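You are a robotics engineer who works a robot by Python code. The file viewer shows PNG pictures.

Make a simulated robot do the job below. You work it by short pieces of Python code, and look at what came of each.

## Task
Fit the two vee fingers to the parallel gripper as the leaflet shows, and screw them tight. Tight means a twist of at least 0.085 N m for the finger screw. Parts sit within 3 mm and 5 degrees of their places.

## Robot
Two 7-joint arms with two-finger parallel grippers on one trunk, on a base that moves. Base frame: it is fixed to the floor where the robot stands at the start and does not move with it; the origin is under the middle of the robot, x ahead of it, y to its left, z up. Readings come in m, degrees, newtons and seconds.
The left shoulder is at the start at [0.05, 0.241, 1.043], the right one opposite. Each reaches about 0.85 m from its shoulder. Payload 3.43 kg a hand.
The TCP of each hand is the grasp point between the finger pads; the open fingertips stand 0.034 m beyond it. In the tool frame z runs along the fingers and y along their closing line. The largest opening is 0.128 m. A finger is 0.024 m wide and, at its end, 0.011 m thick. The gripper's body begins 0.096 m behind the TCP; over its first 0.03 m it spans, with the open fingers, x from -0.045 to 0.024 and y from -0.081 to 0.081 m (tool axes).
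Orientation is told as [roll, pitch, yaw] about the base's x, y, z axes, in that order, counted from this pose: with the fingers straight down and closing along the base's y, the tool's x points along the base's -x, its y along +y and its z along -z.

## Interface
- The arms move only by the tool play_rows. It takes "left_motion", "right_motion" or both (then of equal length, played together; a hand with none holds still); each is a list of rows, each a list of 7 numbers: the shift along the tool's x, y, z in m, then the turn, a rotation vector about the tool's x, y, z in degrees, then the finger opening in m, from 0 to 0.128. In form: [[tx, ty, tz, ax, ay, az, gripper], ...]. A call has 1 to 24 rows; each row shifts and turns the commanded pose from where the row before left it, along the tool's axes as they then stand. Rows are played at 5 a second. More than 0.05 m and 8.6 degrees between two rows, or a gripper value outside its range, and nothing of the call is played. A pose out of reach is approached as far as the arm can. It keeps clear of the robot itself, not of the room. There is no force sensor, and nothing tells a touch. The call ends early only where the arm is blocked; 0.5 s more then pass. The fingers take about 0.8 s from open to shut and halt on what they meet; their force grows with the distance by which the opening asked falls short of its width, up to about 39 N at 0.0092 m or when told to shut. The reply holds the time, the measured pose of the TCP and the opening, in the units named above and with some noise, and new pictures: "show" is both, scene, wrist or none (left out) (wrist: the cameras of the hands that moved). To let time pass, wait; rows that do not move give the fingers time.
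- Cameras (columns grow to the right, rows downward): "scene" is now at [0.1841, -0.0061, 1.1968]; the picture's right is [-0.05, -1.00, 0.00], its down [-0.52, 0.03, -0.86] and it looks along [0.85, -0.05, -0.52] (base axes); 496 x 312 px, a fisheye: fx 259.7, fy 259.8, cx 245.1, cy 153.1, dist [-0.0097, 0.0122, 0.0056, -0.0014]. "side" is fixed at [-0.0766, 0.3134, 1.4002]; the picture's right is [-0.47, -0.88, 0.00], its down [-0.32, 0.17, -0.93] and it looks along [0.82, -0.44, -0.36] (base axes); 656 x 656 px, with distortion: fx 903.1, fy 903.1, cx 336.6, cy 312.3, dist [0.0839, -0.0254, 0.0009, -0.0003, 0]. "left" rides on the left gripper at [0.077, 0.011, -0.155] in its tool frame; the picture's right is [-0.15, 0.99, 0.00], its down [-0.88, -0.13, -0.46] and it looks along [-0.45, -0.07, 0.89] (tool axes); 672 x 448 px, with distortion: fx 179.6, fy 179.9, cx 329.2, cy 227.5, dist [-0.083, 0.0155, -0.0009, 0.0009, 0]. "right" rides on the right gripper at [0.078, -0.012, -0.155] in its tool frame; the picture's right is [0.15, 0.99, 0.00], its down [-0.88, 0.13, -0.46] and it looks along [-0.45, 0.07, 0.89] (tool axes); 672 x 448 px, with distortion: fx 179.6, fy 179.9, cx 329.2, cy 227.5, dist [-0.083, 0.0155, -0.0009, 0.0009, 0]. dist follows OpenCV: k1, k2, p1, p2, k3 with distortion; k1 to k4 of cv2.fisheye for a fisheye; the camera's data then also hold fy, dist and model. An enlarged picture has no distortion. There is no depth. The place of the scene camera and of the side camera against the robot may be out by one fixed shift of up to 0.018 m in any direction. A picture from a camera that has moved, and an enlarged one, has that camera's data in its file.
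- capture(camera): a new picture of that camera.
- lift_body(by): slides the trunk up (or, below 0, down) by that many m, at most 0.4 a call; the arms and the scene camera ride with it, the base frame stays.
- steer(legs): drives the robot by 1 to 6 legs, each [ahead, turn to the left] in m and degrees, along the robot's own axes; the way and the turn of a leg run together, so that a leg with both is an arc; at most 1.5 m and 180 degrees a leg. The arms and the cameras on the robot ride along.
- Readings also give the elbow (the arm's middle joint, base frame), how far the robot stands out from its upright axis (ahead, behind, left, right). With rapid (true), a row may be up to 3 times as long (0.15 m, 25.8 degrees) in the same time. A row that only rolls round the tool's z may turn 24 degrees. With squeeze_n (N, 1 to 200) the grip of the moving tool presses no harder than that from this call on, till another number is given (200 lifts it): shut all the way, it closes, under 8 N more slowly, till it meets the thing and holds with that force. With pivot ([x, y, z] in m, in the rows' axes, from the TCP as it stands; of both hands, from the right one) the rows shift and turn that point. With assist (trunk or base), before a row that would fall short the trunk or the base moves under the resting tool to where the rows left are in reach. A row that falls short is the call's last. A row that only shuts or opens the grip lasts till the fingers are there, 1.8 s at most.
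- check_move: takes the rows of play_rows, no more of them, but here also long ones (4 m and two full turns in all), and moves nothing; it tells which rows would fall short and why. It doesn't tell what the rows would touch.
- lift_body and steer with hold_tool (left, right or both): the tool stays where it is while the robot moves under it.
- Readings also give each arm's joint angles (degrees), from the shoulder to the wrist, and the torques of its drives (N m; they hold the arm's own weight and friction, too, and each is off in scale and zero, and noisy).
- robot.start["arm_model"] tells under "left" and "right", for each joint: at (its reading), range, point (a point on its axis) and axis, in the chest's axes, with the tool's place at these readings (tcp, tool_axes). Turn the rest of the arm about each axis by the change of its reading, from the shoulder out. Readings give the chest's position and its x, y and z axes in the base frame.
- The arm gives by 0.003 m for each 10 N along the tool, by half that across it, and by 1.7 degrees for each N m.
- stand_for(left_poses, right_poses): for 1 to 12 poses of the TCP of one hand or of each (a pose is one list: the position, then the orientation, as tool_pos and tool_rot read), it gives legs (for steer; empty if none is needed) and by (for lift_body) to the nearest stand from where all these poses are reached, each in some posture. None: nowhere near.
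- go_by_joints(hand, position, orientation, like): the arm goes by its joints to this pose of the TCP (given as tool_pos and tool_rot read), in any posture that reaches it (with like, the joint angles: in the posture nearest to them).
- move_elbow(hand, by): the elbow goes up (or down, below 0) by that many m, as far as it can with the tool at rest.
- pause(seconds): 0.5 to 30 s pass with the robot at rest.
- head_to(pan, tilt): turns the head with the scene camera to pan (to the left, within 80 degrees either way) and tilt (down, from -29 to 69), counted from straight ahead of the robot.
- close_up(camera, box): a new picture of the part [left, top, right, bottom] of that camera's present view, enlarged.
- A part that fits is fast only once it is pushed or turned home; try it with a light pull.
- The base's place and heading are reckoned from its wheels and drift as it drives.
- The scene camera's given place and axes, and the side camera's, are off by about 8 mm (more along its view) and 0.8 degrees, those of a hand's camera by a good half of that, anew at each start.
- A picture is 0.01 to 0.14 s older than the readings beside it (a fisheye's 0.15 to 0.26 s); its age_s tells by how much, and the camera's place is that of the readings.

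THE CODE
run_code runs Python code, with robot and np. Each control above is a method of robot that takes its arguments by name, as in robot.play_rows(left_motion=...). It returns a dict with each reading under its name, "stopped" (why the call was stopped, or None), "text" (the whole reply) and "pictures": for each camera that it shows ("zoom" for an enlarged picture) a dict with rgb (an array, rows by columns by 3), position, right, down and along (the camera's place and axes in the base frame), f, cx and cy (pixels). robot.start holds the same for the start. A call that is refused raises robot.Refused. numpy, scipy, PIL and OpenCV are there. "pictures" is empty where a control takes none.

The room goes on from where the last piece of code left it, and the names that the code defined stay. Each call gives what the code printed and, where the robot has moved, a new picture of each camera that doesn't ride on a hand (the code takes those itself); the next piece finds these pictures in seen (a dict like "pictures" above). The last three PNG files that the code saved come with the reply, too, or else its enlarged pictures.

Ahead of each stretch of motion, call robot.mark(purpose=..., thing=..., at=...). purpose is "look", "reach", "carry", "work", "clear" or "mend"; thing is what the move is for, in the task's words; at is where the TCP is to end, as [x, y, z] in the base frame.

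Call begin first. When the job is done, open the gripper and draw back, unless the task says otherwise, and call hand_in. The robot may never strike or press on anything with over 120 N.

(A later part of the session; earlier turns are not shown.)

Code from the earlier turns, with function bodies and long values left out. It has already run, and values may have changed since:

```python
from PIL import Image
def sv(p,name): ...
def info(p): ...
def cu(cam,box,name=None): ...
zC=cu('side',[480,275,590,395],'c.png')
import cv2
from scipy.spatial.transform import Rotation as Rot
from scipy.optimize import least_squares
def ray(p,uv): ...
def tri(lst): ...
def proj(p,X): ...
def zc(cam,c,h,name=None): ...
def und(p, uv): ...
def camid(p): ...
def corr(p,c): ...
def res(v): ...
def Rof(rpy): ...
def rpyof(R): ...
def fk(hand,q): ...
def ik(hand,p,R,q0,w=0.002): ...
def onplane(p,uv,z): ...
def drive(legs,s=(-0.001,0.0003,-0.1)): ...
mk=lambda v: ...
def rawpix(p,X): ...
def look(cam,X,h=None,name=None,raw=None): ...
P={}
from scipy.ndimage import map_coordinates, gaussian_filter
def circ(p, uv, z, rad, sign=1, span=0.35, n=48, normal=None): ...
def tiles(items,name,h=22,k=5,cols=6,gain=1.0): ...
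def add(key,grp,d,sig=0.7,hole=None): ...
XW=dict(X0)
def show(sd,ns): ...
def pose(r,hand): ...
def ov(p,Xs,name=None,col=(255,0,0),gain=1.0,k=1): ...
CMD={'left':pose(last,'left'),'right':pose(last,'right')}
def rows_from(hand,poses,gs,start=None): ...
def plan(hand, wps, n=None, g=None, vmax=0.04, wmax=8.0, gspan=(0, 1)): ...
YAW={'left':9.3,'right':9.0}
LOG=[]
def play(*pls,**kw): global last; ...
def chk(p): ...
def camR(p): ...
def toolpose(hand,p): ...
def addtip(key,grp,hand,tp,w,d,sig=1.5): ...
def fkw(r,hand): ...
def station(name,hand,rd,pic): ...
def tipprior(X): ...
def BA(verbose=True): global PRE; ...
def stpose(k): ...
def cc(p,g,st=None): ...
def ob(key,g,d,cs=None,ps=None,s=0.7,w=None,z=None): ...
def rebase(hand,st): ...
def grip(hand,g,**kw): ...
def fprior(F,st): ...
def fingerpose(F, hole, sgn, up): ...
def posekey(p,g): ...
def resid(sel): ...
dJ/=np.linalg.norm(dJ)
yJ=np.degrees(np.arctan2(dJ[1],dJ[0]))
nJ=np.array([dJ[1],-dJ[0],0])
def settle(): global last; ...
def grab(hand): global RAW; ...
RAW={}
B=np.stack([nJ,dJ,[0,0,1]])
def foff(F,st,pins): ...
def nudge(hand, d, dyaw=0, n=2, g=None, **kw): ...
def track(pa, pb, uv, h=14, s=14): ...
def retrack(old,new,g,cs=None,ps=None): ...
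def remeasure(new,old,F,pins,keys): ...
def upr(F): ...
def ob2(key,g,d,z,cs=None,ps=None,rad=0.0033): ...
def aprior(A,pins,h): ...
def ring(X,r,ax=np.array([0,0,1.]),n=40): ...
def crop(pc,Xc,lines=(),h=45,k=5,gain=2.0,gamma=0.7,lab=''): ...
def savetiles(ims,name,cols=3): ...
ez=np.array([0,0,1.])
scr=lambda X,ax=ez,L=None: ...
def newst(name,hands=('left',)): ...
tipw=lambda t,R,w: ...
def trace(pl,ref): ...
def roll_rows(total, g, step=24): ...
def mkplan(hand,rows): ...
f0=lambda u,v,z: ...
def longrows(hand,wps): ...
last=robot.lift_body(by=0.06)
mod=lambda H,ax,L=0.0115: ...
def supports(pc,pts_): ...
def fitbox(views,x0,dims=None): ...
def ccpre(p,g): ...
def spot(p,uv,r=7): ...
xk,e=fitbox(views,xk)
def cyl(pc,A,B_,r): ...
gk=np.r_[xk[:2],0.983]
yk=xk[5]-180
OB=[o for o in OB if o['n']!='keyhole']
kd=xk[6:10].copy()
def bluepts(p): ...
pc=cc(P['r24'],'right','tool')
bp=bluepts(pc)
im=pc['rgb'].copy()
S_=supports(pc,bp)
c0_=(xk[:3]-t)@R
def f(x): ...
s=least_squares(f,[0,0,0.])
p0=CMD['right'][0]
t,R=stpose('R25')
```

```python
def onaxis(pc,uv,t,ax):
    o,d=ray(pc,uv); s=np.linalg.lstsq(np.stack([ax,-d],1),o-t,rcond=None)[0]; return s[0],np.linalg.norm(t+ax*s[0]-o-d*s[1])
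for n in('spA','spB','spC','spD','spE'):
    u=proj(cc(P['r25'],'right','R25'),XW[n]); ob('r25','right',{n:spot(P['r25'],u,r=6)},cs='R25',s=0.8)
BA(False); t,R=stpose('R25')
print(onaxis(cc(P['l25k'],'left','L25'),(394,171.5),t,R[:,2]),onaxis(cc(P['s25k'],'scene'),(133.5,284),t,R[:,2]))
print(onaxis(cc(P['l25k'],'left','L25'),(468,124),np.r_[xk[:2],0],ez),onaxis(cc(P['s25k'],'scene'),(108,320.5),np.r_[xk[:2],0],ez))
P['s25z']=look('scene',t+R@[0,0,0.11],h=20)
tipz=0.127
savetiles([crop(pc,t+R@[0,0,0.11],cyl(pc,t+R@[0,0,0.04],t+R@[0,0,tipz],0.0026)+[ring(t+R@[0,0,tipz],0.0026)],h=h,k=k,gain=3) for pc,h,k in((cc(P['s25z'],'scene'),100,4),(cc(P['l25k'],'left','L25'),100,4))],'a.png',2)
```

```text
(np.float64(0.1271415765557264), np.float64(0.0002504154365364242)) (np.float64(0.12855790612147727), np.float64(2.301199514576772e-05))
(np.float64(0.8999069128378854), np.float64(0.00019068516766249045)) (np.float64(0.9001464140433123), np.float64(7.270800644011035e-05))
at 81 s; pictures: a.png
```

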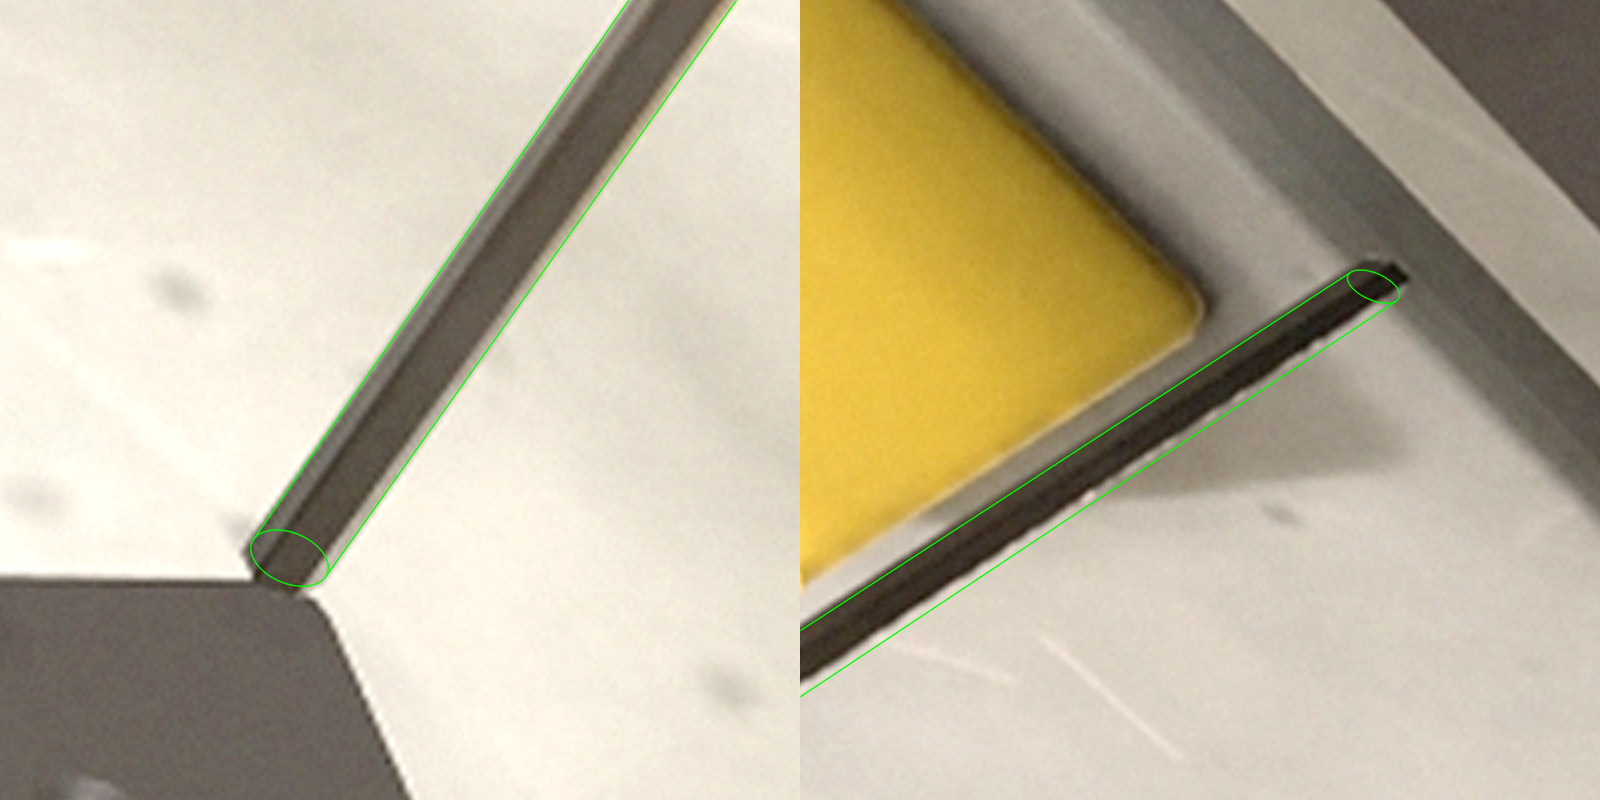

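```python
def profile(pc,A,B_,n=61,w=0.0045):
    g=pc['rgb'].astype(float).mean(2); ax=(B_-A)/np.linalg.norm(B_-A); v=pc['position']-A; v-=ax*(v@ax); v/=np.linalg.norm(v); r_=np.cross(ez,v)
    xs=np.linspace(-w,w,n); q=proj(pc,A+np.linspace(0,1,60)[:,None,None]*(B_-A)+xs[None,:,None]*r_)
    return xs*1000,map_coordinates(g,[q[...,1],q[...,0]],order=3).mean(0),np.degrees(np.arctan2(v[1],v[0]))
import PIL.ImageDraw as ID
def plot(curves,W=500,H=300):
    im=np.full((H,W,3),255,np.uint8)
    for x in range(-4,5): X=int((x+4.5)/9*W); cv2.line(im,(X,0),(X,H),(210,210,210),1); cv2.putText(im,str(x),(X,H-4),0,0.4,(0,0,0))
    xs,v,ph=curves; v=(v-v.min())/(np.ptp(v)+1e-9); cv2.polylines(im,[np.c_[(xs+4.5)/9*W,H-20-v*(H-40)].astype(np.int32)],False,(200,0,0),1,cv2.LINE_AA); cv2.putText(im,'%.1f'%ph,(5,15),0,0.5,(0,0,0)); return im
savetiles([plot(profile(cc(zC,'side'),np.r_[xk[:2],0.925],np.r_[xk[:2],0.945])),plot(profile(cc(P['s25z'],'scene'),t+R@[0,0,0.09],t+R@[0,0,0.12])),plot(profile(cc(P['l25k'],'left','L25'),t+R@[0,0,0.06],t+R@[0,0,0.085]))],'a.png')
def rect(pc,X,w=0.0065,N=390,gain=3.0,lab=''):
    # picture resampled on the level plane through X: up is +u (away), right is -v
    s=np.linspace(-w,w,N); G=X-s[:,None,None]*nJ-s[None,:,None]*dJ; q=proj(pc,G)
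    im=np.stack([map_coordinates(pc['rgb'][...,c].astype(float),[q[...,1],q[...,0]],order=3) for c in range(3)],-1)
    im=(np.clip(im/255*gain,0,1)**0.6*255).astype(np.uint8); cv2.putText(im,lab,(2,14),0,0.5,(255,255,0),1); cv2.drawMarker(im,(N//2,N//2),(255,0,0),0,8,1); return im
P['s25a']=look('scene',XW['K1'],h=20); P['s25b']=look('scene',XW['K2'],h=20); P['l25a']=look('left',XW['K1'],h=28,raw=RAW['left'])
t16,R16=stpose('L16'); t21,R21=stpose('L21'); dz=np.array([0,0,0.0003])
savetiles([rect(cc(P['s25a'],'scene'),XW['K1']-dz,lab='L scene'),rect(cc(P['side20'],'side'),XW['K1']-dz,lab='L side'),rect(cc(P['l25a'],'left','L25'),XW['K1']-dz,lab='L left'),rect(cc(P['l16a'],'left','L16'),t16+R16@XW['H1']-dz,lab='L held'),
 rect(cc(P['s25b'],'scene'),XW['K2']-dz,lab='R scene'),rect(cc(P['s23'],'scene'),XW['K2']-dz,lab='R scene'),rect(cc(P['l21a'],'left','L21'),t21+R21@XW['H2']-dz,lab='R held')],'b.png',4)
```

```text
at 81 s; pictures: a.png, b.png
```

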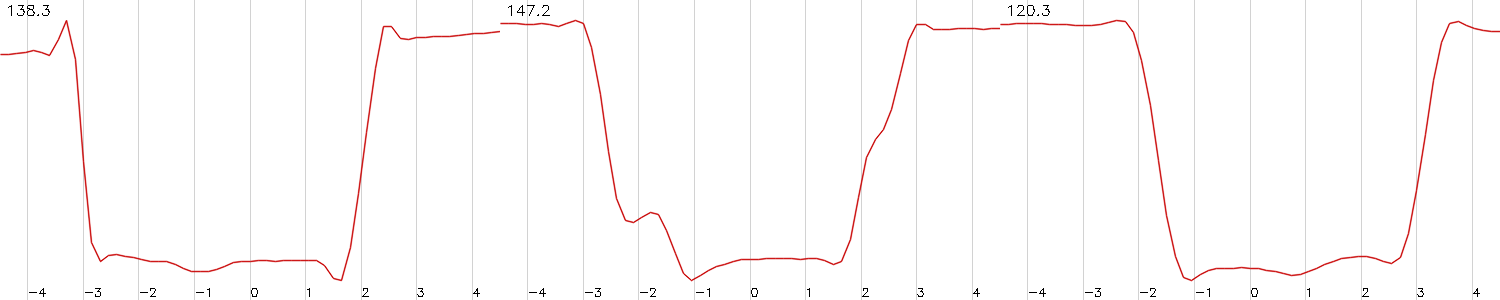

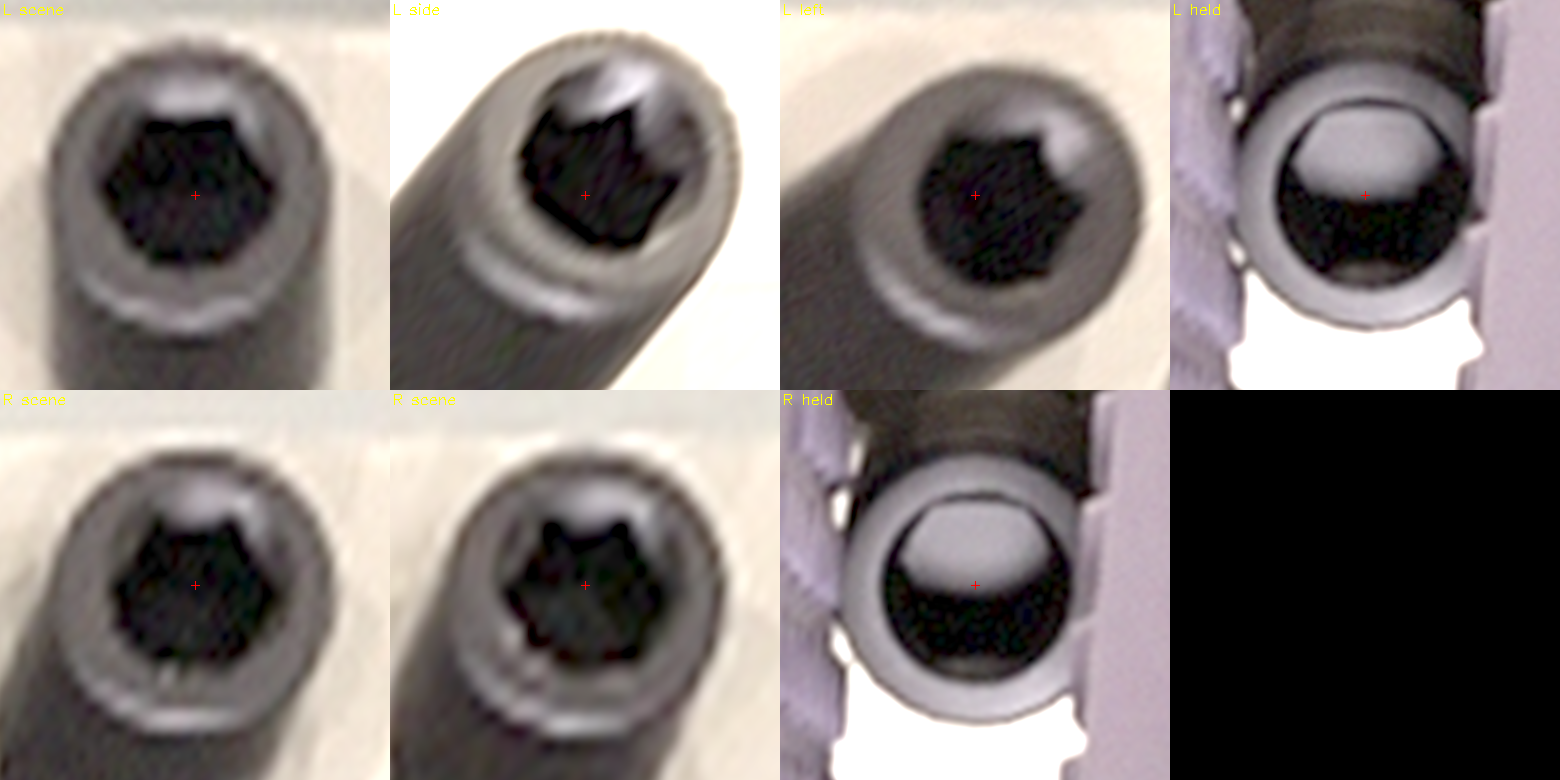

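```python
KEYHOME=dict(pos=CMD['right'][0]-[0,0,0.075],yaw=YAW['right'])
rebase('right','R25'); p0=CMD['right'][0]; y0=YAW['right']; TIPZ=0.1288
hov=XW['K1']+[0,0,TIPZ+0.007]; yK=yJ-90
f0=lambda u,v,z: hov+nJ*u+dJ*v+[0,0,z]
print(B@(p0-hov))
pl=plan('right',[(p0-nJ*0.015+dJ*0.03+[0,0,0.04],y0+10),(f0(-0.035,-0.16,0.022),y0+40),(f0(-0.042,-0.04,0.018),yK-14),(f0(-0.024,-0.002,0.011),yK),(hov,yK)],vmax=0.032); trace(pl,hov)
c=chk(pl); print(len(pl['rows']),c)
ex=longrows('right',[(f0(-0.035,-0.16,0.022),y0+40),(hov,yK),(hov-[0,0,0.012],yK),(hov-[0,0,0.012],yK-120)]); print(robot.check_move(right_motion=ex)['text'])
```

```text
[ 0.0289 -0.2973 -0.0438]
[  26. -292.  -34.] -80 [  19. -278.  -13.] -75 [   9. -257.    1.] -69 [  -5. -232.   10.] -62 [ -20. -204.   17.] -54 [ -31. -176.   21.] -46 [ -37. -150.   22.] -39 [ -40. -124.   22.] -31 [-43. -99.  21.] -24 [-44. -74.  20.] -16 [-43. -50.  19.] -9 [-39. -26.  17.] 0 [-28.  -5.  13.] 8 [-11.   0.   5.] 8 [-0. -0. -0.] 8 
15 every row is in reach
every row is in reach
at 81 s; pictures: scene, side
```

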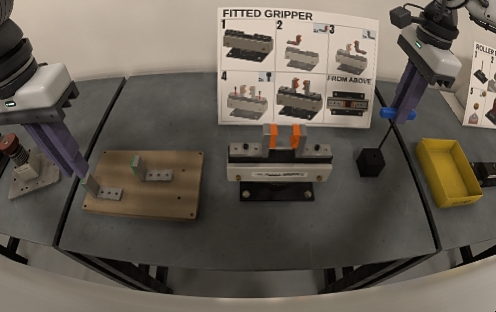

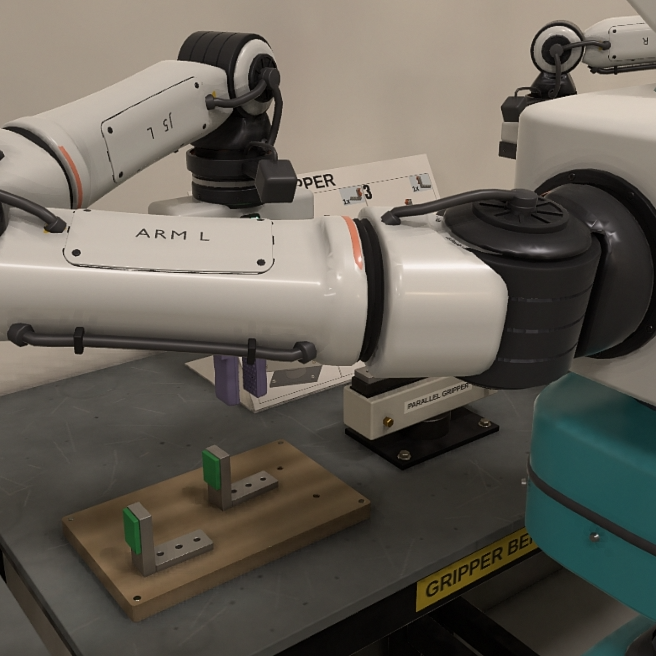

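```python
robot.mark(purpose='carry',thing='hex key',at=[float(x) for x in hov])
play(pl); newst('26',('right','left')); t,R=stpose('R26')
P['s26']=look('scene',XW['K1']+[0,0,0.01],name='a.png'); P['l26']=look('left',XW['K1']+[0,0,0.01],raw=RAW['left'],name='b.png'); P['r26']=look('right',XW['K1'],raw=RAW['right'],name='c.png')
```

```text
right t 84.1 pos [ 0.7452 -0.1872  1.1022] rot [-0.1, 0.1, 8.4] err mm [ 1.5  0.5 -0.9] w 0.0146 q [114.4, 12.3, -101.3, 84.9, -65.8, 87.0, -109.7] tau [9.69, 1.82, 6.31, -1.88, -0.07, -0.09, 0.02] chest z 1.2242
at 85 s; pictures: scene, side, a.png, b.png, c.png
```

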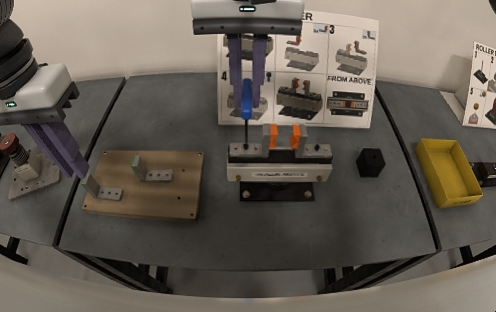

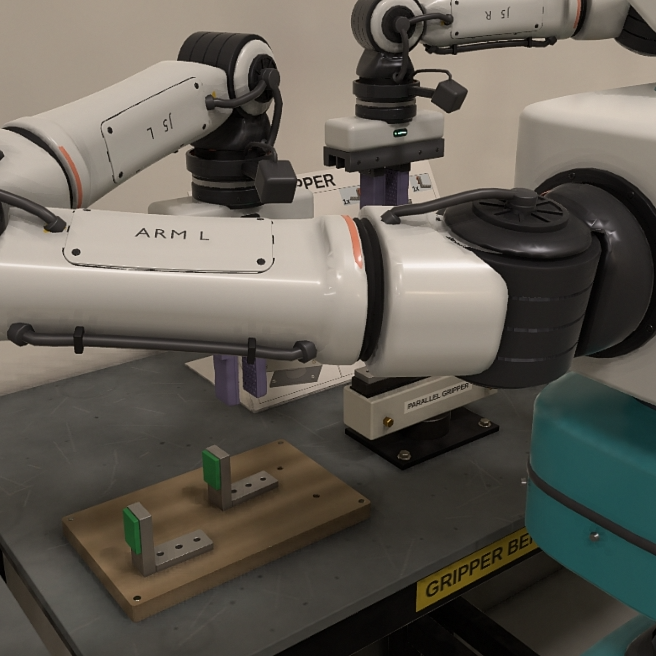

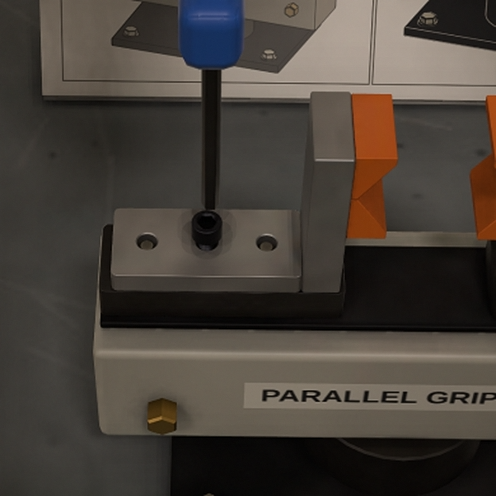

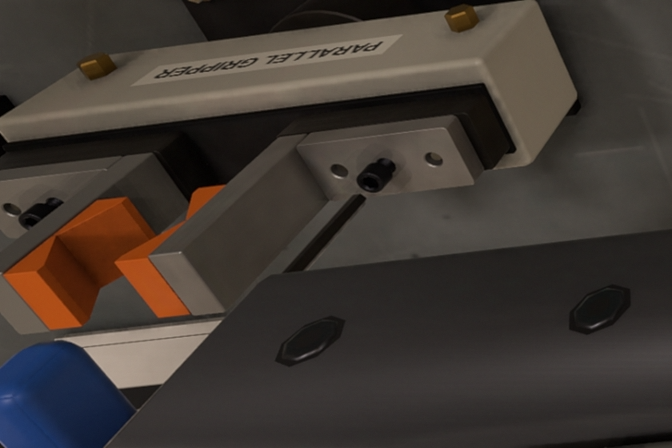

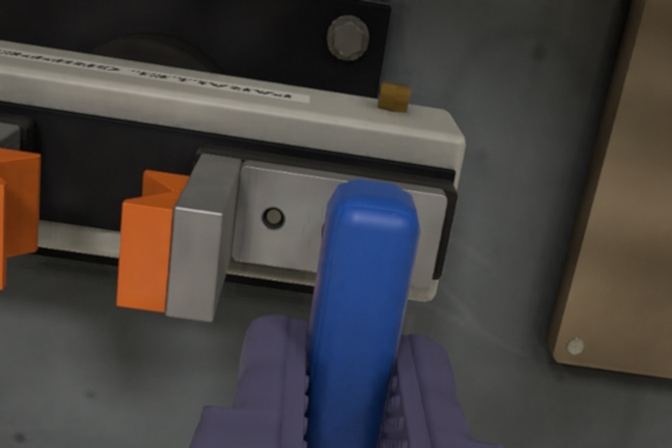

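```python
def vrect(pc,X,z0=-0.014,z1=0.024,w=0.008,k=14000,gain=3.0,lab='',grid=True):
    v=pc['position']-X; v[2]=0; v/=np.linalg.norm(v); r_=np.cross(ez,v)
    xs=np.arange(-w,w,1/k); zs=np.arange(z1,z0,-1/k); q=proj(pc,X+zs[:,None,None]*ez+xs[None,:,None]*r_)
    im=np.stack([map_coordinates(pc['rgb'][...,c].astype(float),[q[...,1],q[...,0]],order=3) for c in range(3)],-1)
    im=(np.clip(im/255*gain,0,1)**0.6*255).astype(np.uint8)
    if grid:
        for z in np.arange(np.ceil(z0*200)/200,z1,0.005): y=int((z1-z)*k); cv2.line(im,(0,y),(14,y),(0,255,0),1); cv2.putText(im,str(int(round(z*1000))),(16,y+4),0,0.35,(0,255,0))
        for y in range(0,im.shape[0],12): im[y:y+3,int(w*k)]=(255,0,0)
    cv2.putText(im,lab,(40,14),0,0.45,(255,255,0),1); return im
def edges(pc,X,za,zb,hw,tol=0.35,span=2.0):
    # lateral centre (mm) of a dark upright bar of half-width hw (mm) between heights za, zb above X
    xs,v,ph=profile(pc,X+ez*za,X+ez*zb,n=361,w=0.009); d=np.gradient(gaussian_filter(np.log(v+8),2.0))
    best=None
    for c in np.arange(-span,span,0.05):
        for h in np.arange(hw-tol,hw+tol+1e-6,0.05):
            a=max(-np.interp(c-h,xs,d),0); b=max(np.interp(c+h,xs,d),0); s=np.sqrt(a)+np.sqrt(b)
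            if best is None or s>best[0]: best=(s,c,h)
    return best[1],best[2],ph
pcs=[cc(P['s26'],'scene'),cc(P['l26'],'left','L26')]
savetiles([vrect(pc,XW['K1']) for pc in pcs],'a.png',2)
for pc in pcs: print('shaft',edges(pc,XW['K1'],0.011,0.02,2.6),'head',edges(pc,XW['K1'],-0.005,-0.001,4.7))
savetiles([plot(profile(pc,XW['K1']+ez*0.011,XW['K1']+ez*0.02)) for pc in pcs],'b.png',2)
```

```text
shaft (np.float64(0.10000000000000187), np.float64(2.25), np.float64(-171.6264577254379)) head (np.float64(-0.1999999999999984), np.float64(4.6499999999999995), np.float64(-171.6264577254379))
shaft (np.float64(0.0500000000000016), np.float64(2.25), np.float64(134.77027388648094)) head (np.float64(0.6500000000000021), np.float64(4.6499999999999995), np.float64(134.77027388648094))
at 85 s; pictures: a.png, b.png
```

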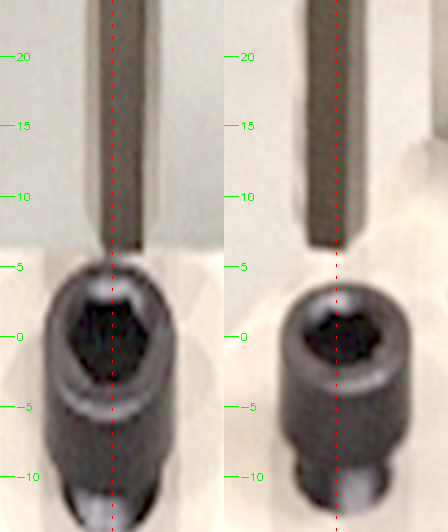

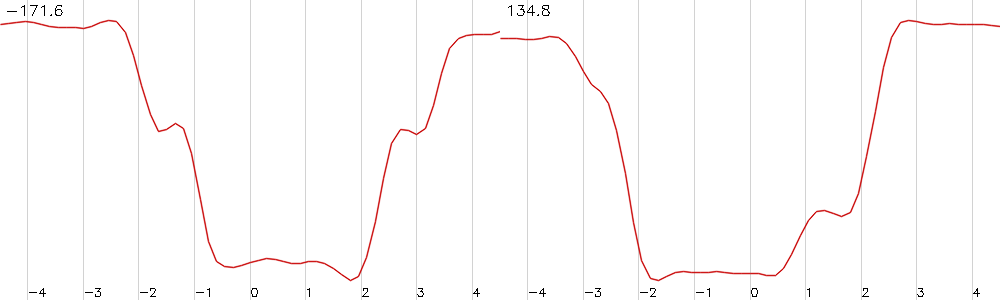

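```python
nudge('right',-nJ*0.0019+dJ*0.0009-ez*0.0056,n=2)
newst('27',('right','left'))
def views27(tag,K,hs=20,hl=28):
    P['s'+tag]=look('scene',K+[0,0,0.01]); P['l'+tag]=look('left',K+[0,0,0.01],raw=RAW['left']); P['r'+tag]=look('right',K,raw=RAW['right'])
    return [cc(P['s'+tag],'scene'),cc(P['l'+tag],'left','L26')]
pcs=views27('27',XW['K1'])
savetiles([vrect(pc,XW['K1'],k=20000) for pc in pcs],'a.png',2)
for pc in pcs: print('head',edges(pc,XW['K1'],-0.005,-0.001,4.7))
savetiles([plot(profile(pc,XW['K1']+ez*0.011,XW['K1']+ez*0.02)) for pc in pcs],'b.png',2)
```

```text
right t 85.2 pos [ 0.7424 -0.1866  1.0985] rot [-0.1, 0.0, 8.4] err mm [0.7 0.5 1. ] w 0.0146 q [114.1, 12.3, -101.5, 85.7, -66.2, 86.4, -109.0] tau [9.03, 1.79, 6.41, -1.98, 0.01, -0.06, 0.01] chest z 1.2242
head (np.float64(-0.09999999999999831), np.float64(4.6499999999999995), np.float64(-171.62374102004102))
head (np.float64(0.6000000000000023), np.float64(4.6), np.float64(134.77027388648094))
at 86 s; pictures: scene, side, a.png, b.png
```

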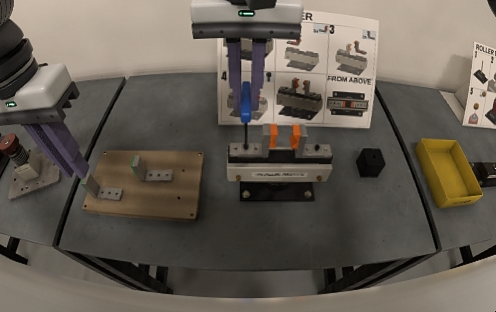

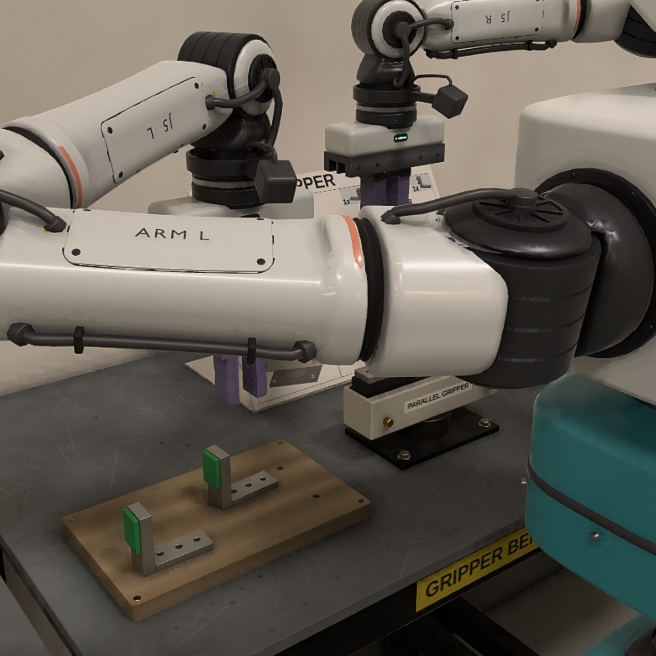

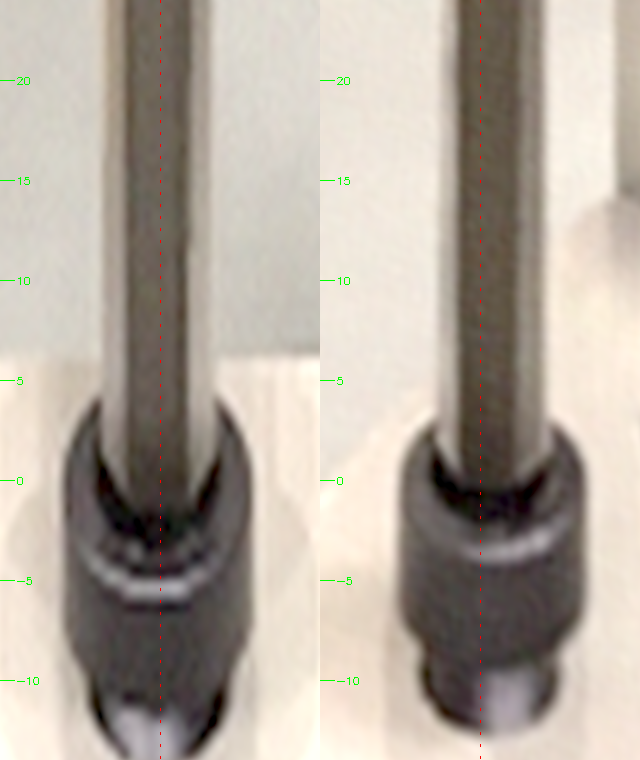

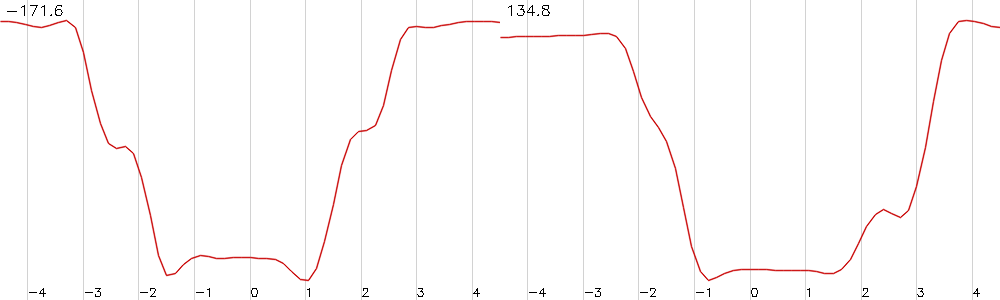

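```python
robot.mark(purpose='work',thing='left finger screw',at=[float(x) for x in CMD['right'][0]-[0,0,0.005]])
def taus(n=1):
    T_=[last['right_joint torques']]
    for i in range(n-1): T_.append(robot.pause(seconds=0.5)['right_joint torques'])
    return np.array(T_)
nudge('right',-ez*0.0052,n=2)
newst('28',('right','left')); pcs=views27('28',XW['K1'])
def flow(ka,kb,g,X,sa=None,sb=None,h=14):
    ua=proj(cc(P[ka],g,sa),X); ub=proj(cc(P[kb],g,sb if sb else sa),X); u,q=track(P[ka],(P[kb],ub),ua,h=h,s=22); return u-ub,q
def drop(ka,kb,Xh,Xs):
    # sinking (mm) of the point Xh against the still point Xs, from two head-camera pictures
    a,q=flow(ka,kb,'scene',Xh); b,q2=flow(ka,kb,'scene',Xs); pc=cc(P[kb],'scene'); s=proj(pc,Xh-ez*0.001)-proj(pc,Xh)
    return round(float((a-b)@s/(s@s)),2),(a-b).round(1),round(float(q),2)
t,R=stpose('R27'); Xh=t+R@[0.038,0.004,0.030]
print(drop('s27','s28',Xh,XW['A1a']),drop('s26','s27',Xh+ez*0.0056,XW['A1a']))
savetiles([vrect(pc,XW['K1'],k=20000) for pc in pcs],'a.png',2); print(last['right_joint torques'])
```

```text
right t 86.3 pos [ 0.7417 -0.1886  1.0967] rot [-0.1, 0.0, 8.4] err mm [-0.  -1.5  4.4] w 0.0146 q [113.9, 12.4, -101.5, 85.7, -66.3, 86.2, -109.0] tau [7.36, 0.59, 4.61, -1.33, -0.16, -0.32, 0.02] chest z 1.2239
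(1.7, array([-0.3,  4.9]), 0.93) (6.57, array([-3.4, 19.6]), 0.93)
[7.85, 0.34, 4.65, -1.35, -0.1, -0.18, -0.02]
at 87 s; pictures: scene, side, a.png
```

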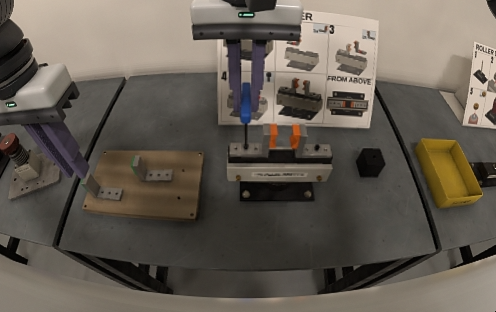

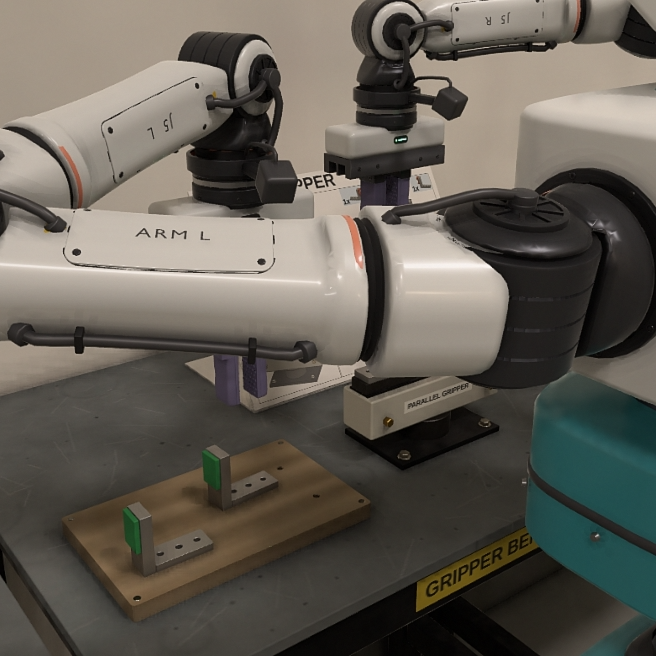

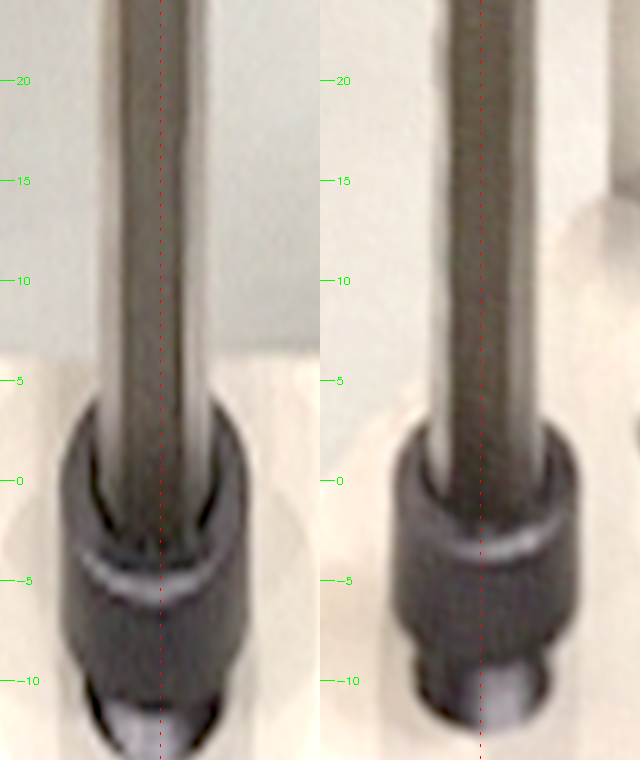

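```python
TURN=0
def turn(deg,step=24,pre=None,g=0.):
    global TURN
    rows=(pre or [])+(roll_rows(deg,g,step) if abs(deg)>step else [[0,0,0,0,0,deg,g]]); TURN+=deg
    return play(mkplan('right',rows))
def hand_z(tag):
    # height of the right tool from its own camera, by the holes, bolts and rivets it sees
    pass
turn(18,6)
newst('29',('right','left')); pcs=views27('29',XW['K1'])
savetiles([vrect(pc,XW['K1'],k=20000) for pc in pcs],'a.png',2); print(last['right_joint torques']); sv(P['s29'],'b.png'); sv(P['r29'],'c.png')
```

```text
right t 87.9 pos [ 0.7416 -0.1885  1.0964] rot [0.0, 0.0, -9.2] err mm [-0.1 -1.4  4.1] w 0.0146 q [114.9, 12.2, -102.9, 85.9, -65.2, 85.1, -91.9] tau [7.93, 0.24, 4.36, -1.27, -0.01, -0.2, -0.01] chest z 1.2238
[8.26, 1.65, 5.5, -1.56, 0.03, -0.05, 0.0]
at 89 s; pictures: scene, side, a.png, b.png, c.png
```

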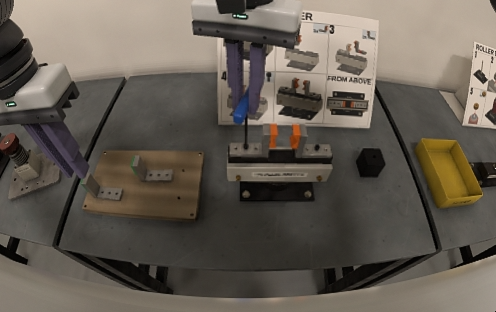

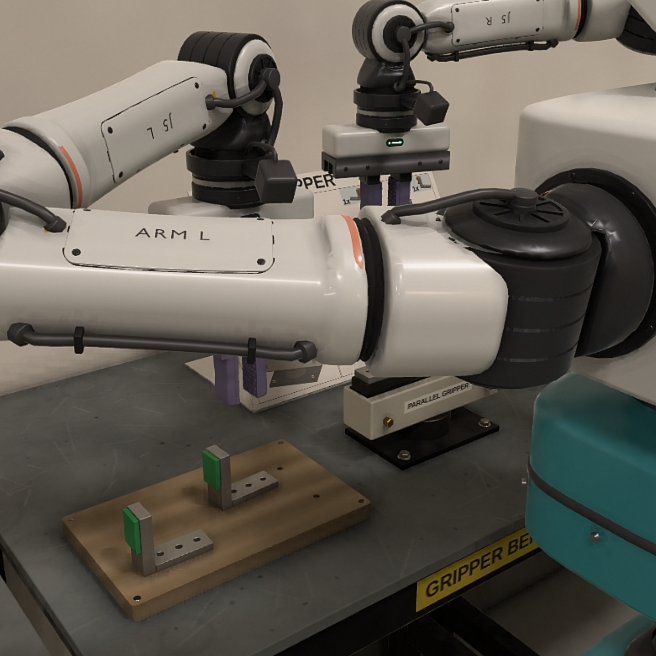

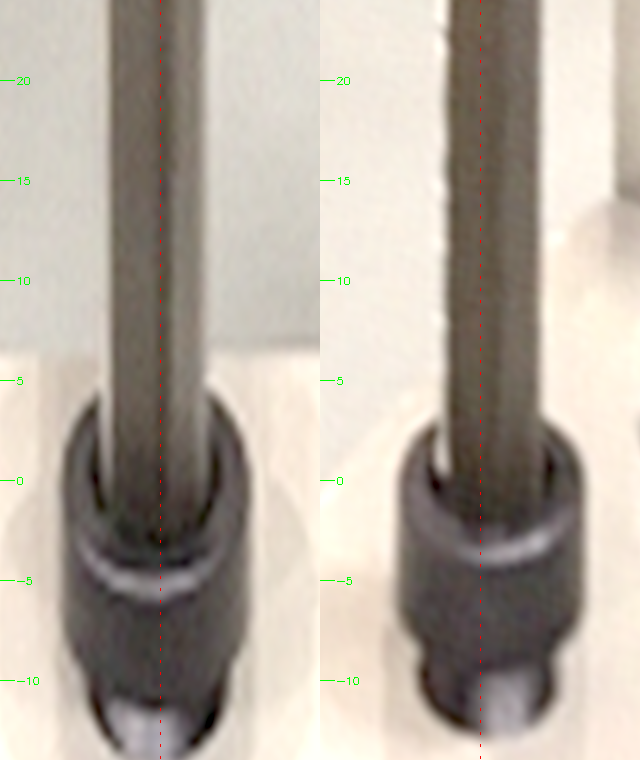

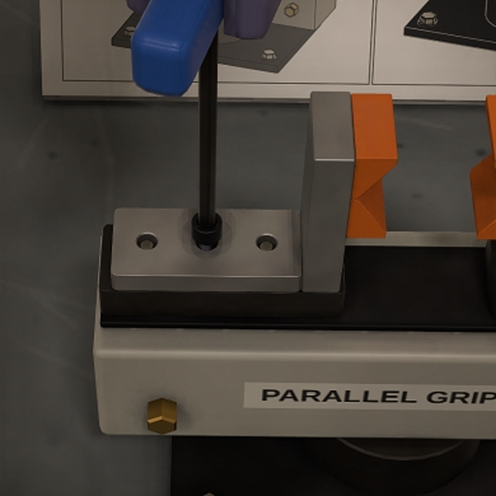

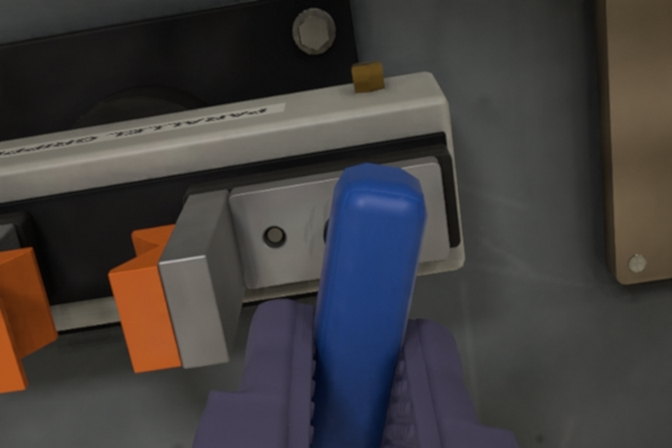

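```python
import os
print(last['right_tool_pos'],last['right_joint angles'])
def feats(tag,st):
    pc=cc(P['r'+tag],'right',st); out={}
    for n,rad,sg in(('A1a',0.0032,1),('rivFR',0.003,-1),('boltNL',None,0)):
        u=proj(pc,XW[n])
        if rad: u,_=circ(pc,u,XW[n][2],rad,sign=sg,span=0.5)
        out[n]=u
    return out
T=[]
for tag in('26','27','28','29'):
    fe=feats(tag,'R'+tag); T+=[(P['r'+tag],u,tag+n+str(u.round(1))) for n,u in fe.items()]
tiles(T,'a.png',h=26,k=4,gain=2,cols=6)
P['side29']=cu('side',[330,10,440,120],'b.png')
```

```text
[0.7433, -0.1865, 1.0946] [114.8, 12.2, -103.1, 86.1, -65.3, 84.9, -91.7]
at 89 s; pictures: a.png, b.png
```

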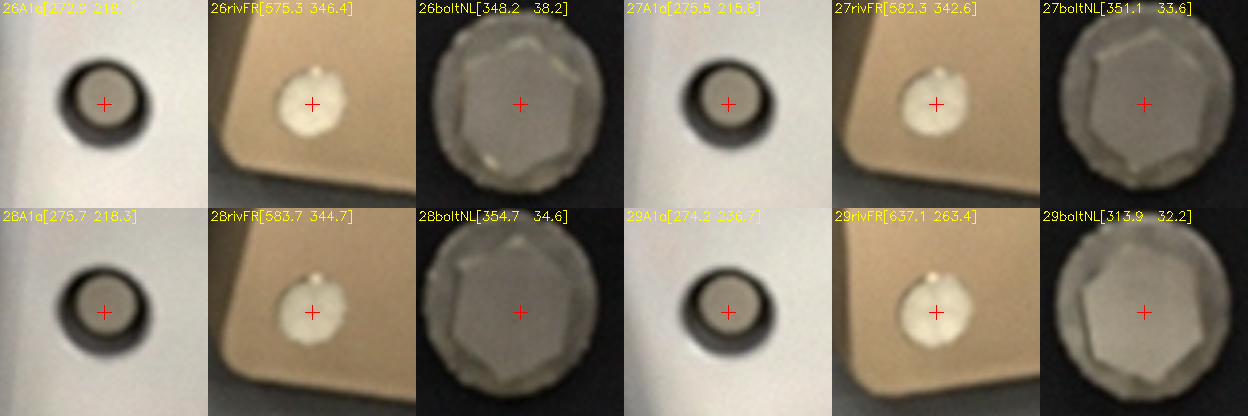

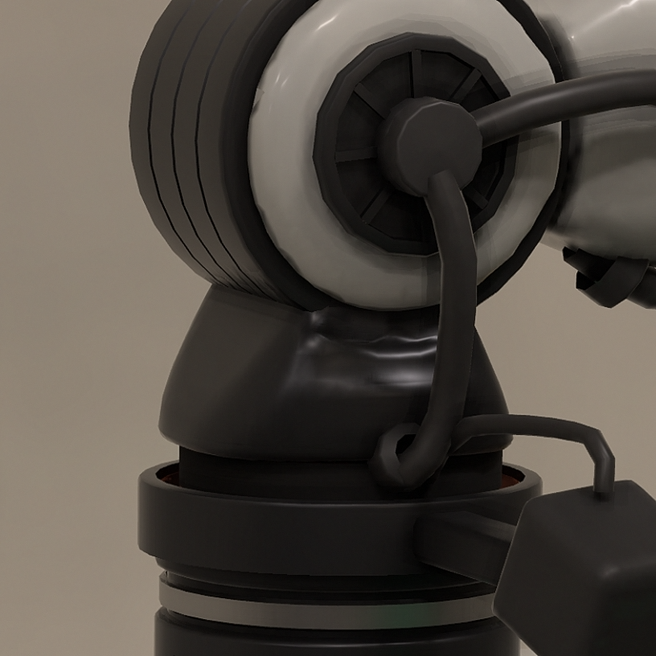

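```python
for r_ in LOG[-4:]+[last]: print(r_['time_s'],r_['right_tool_pos'],fkw(r_,'right')[0],fk('right',r_['right_joint angles'])[0])
def handle_z(key,yaw,xy,refs=('A1a','A1c')):
    pc=cc(P[key],'scene')
    d=np.mean([circ(pc,proj(pc,XW[n]),XW[n][2],0.0032)[0]-proj(pc,XW[n]) for n in refs],0); pc=dict(pc,cx=pc['cx']+d[0],cy=pc['cy']+d[1])
    bp=bluepts(pc); R=Rof([0,0,yaw]); out=[]
    for a in np.radians([70,80,90,100,110]):
        dd=np.array([np.cos(a),np.sin(a)]); q=bp[(bp@dd).argmax()]; e=np.array([-dd[1],dd[0]])
        o,r1=ray(pc,q+e*20); _,r2=ray(pc,q-e*20); n=np.cross(r1,r2); n/=np.linalg.norm(n)
        if n@ray(pc,q+dd*10)[1]<0: n=-n
        out.append((n@o-n[:2]@xy-np.abs(n@R)@(kd[:3]-kd[3])-kd[3])/n[2])
    return (np.array(out)*1000).round(2)
for k,y,off in(('s26',8.4,nJ*0.0019-dJ*0.0009),('s27',8.4,0*nJ),('s28',8.4,0*nJ),('s29',-9.3,0*nJ)): print(k,handle_z(k,y,(XW['K1']+off)[:2]))
```

```text
84.1 [0.7452, -0.1872, 1.1022] [ 0.745  -0.1885  1.1029] [ 0.4532 -0.0143 -0.1212]
85.2 [0.7424, -0.1866, 1.0985] [ 0.7426 -0.1878  1.0981] [ 0.451  -0.0132 -0.1261]
86.3 [0.7417, -0.1886, 1.0967] [ 0.7419 -0.1884  1.0968] [ 0.4516 -0.0131 -0.1273]
87.9 [0.7416, -0.1885, 1.0964] [ 0.7413 -0.1882  1.0959] [ 0.4509 -0.0129 -0.1281]
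88.6 [0.7433, -0.1865, 1.0946] [ 0.7412 -0.1885  1.0936] [ 0.4506 -0.0132 -0.1303]
s26 [1079.85 1079.63 1079.41 1079.34 1079.28]
s27 [1074.95 1074.77 1074.47 1074.44 1074.34]
s28 [1073.12 1072.86 1072.56 1072.55 1072.4 ]
s29 [1070.28 1070.28 1070.5  1070.23 1070.1 ]
at 89 s; pictures: none, as the robot has not moved
```

```python
def statref(pc,refs):
    d=np.mean([circ(pc,proj(pc,XW[n]),XW[n][2],0.0032)[0]-proj(pc,XW[n]) for n in refs],0); return dict(pc,cx=pc['cx']+d[0],cy=pc['cy']+d[1])
def views(tag,side,right=False):
    K=XW['K1'] if side=='L' else XW['K2']; refs=('A1a','A1c') if side=='L' else ('A2a','A2c')
    settle(); grab('left')
    P['s'+tag]=look('scene',K+[0,0,0.01]); P['l'+tag]=look('left',K+[0,0,0.01],raw=RAW['left'])
    if right: grab('right'); station('R'+tag,'right',pose(last,'right'),RAW['right']); P['r'+tag]=look('right',K,raw=RAW['right'])
    return [statref(cc(P['s'+tag],'scene'),refs),statref(cc(P['l'+tag],'left','L26'),refs if side=='L' else refs[1:])]
def rimz(pc,K,z0=-0.013,z1=0.0):
    # apparent height of the bright near rim of the head
    v=pc['position']-K; v[2]=0; v/=np.linalg.norm(v); r_=np.cross(ez,v); zs=np.arange(z0,z1,0.00005); xs=np.linspace(-0.001,0.001,9)
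    q=proj(pc,K+zs[:,None,None]*ez+xs[None,:,None]*r_); g=map_coordinates(pc['rgb'].astype(float).mean(2),[q[...,1],q[...,0]],order=3).mean(1)
    pk=[i for i in range(12,len(g)-12) if g[i]==g[i-12:i+13].max() and g[i]>g[i-12:i+13].min()+4]
    return [(round(zs[i]*1000,2),int(g[i])) for i in pk]
pc0=[statref(cc(P['s29'],'scene'),('A1a','A1c')),statref(cc(P['l29'],'left','L26'),('A1a','A1c'))]
print([rimz(pc,XW['K1']) for pc in pc0])
pl=mkplan('right',roll_rows(240,0.,20)); print(chk(pl))
turn(240,20)
pcs=views('30','L'); print([rimz(pc,XW['K1']) for pc in pcs],last['right_joint torques'],fkw(last,'right')[0])
savetiles([vrect(pc,XW['K1'],k=20000) for pc in pc0+pcs],'a.png',4); sv(P['s30'],'b.png')
```

```text
[[(np.float64(-5.35), 31)], [(np.float64(-3.7), 33)]]
every row is in reach
right t 91.5 pos [ 0.743  -0.1881  1.0921] rot [-0.1, 0.3, 110.2] err mm [ 1.3 -1.  -0.2] w 0.0146 q [135.1, 1.7, -131.2, 86.1, -36.8, 66.6, 133.8] tau [8.33, 2.5, 5.18, -2.98, 0.6, -0.43, -0.01] chest z 1.2244
[[(np.float64(-7.6), 8), (np.float64(-6.05), 40)], [(np.float64(-4.35), 35)]] [8.12, 2.71, 5.14, -3.32, 0.63, -0.49, 0.0] [ 0.7436 -0.1879  1.0939]
at 92 s; pictures: scene, side, a.png, b.png
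```

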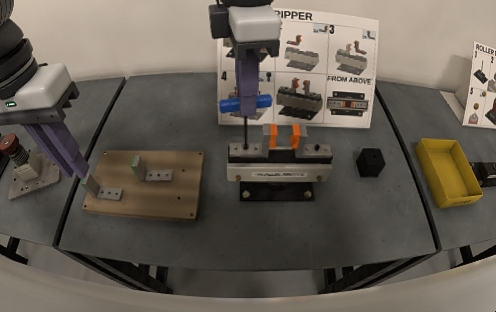

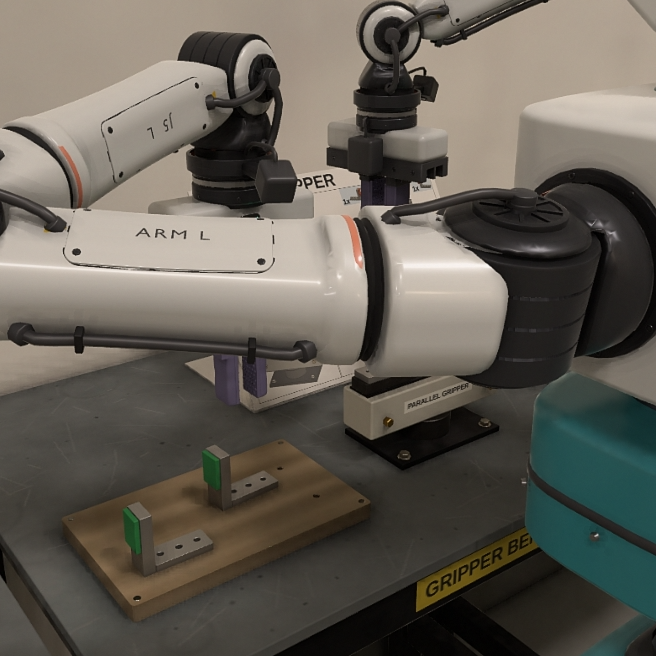

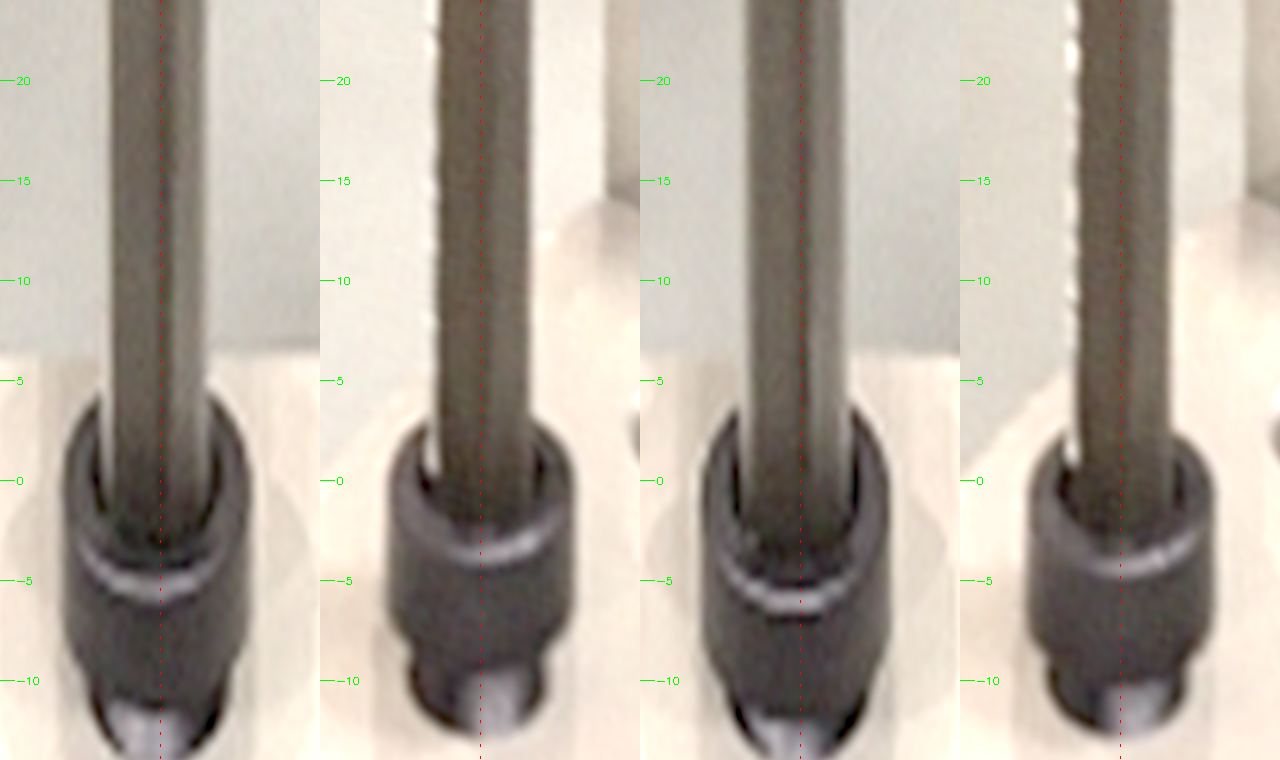

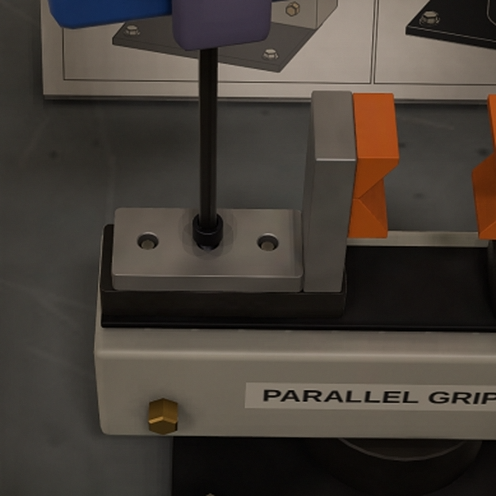

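```python
def shaft_c(pc,K,za=0.011,zb=0.02):
    xs,v,ph=profile(pc,K+ez*za,K+ez*zb,n=361,w=0.009); return xs,v,ph
REF={}
def setref(side,pcs,K): REF[side]=[shaft_c(pc,K) for pc in pcs]
def offs(side,pcs,K):
    A=[];b=[]
    for pc,(x0,v0,ph) in zip(pcs,REF[side]):
        xs,v,_=shaft_c(pc,K); d0=np.gradient(gaussian_filter(v0,2))*(np.abs(x0)<3.8); d1=np.gradient(gaussian_filter(v,2))
        sh=np.arange(-3.5,3.5,0.02); sc=[(np.interp(x0+s,xs,d1)*d0).sum() for s in sh]; s=sh[np.argmax(sc)]
        A.append([np.cos(np.radians(ph+90)),np.sin(np.radians(ph+90))]); b.append(s)
    d=np.linalg.solve(A,b); return np.r_[d,0]/1000,np.round(b,2)
setref('L',pcs,XW['K1'])
rows=[[0,0,-0.0035,0,0,0,0],[0,0,-0.0035,0,0,0,0],[0,0,0,0,0,0,0]]+roll_rows(-303,0.,24)
pl=mkplan('right',rows); c=chk(pl); print(len(rows),c)
if c.startswith('every'):
    play(pl); pcs=views('31','L'); d,b=offs('L',pcs,XW['K1']); print(B@d*1000,b,[rimz(pc,XW['K1']) for pc in pcs],fkw(last,'right')[0])
    savetiles([vrect(pc,XW['K1'],k=20000) for pc in pcs],'a.png',2); sv(P['s31'],'b.png')
```

```text
17 every row is in reach
right t 95.9 pos [ 0.742  -0.1881  1.1002] rot [-0.1, -0.1, 53.5] err mm [ 0.3 -1.   0.9] w 0.0146 q [106.7, 13.3, -91.1, 85.7, -74.1, 94.0, -151.5] tau [9.73, 0.45, 6.9, -1.53, 0.06, 0.11, 0.0] chest z 1.2226
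[-0.5152  0.6997  0.    ] [-0.7  0. ] [[(np.float64(-10.9), 9), (np.float64(-5.95), 32)], [(np.float64(-4.3), 36)]] [ 0.7417 -0.188   1.1003]
at 96 s; pictures: scene, side, a.png, b.png
```

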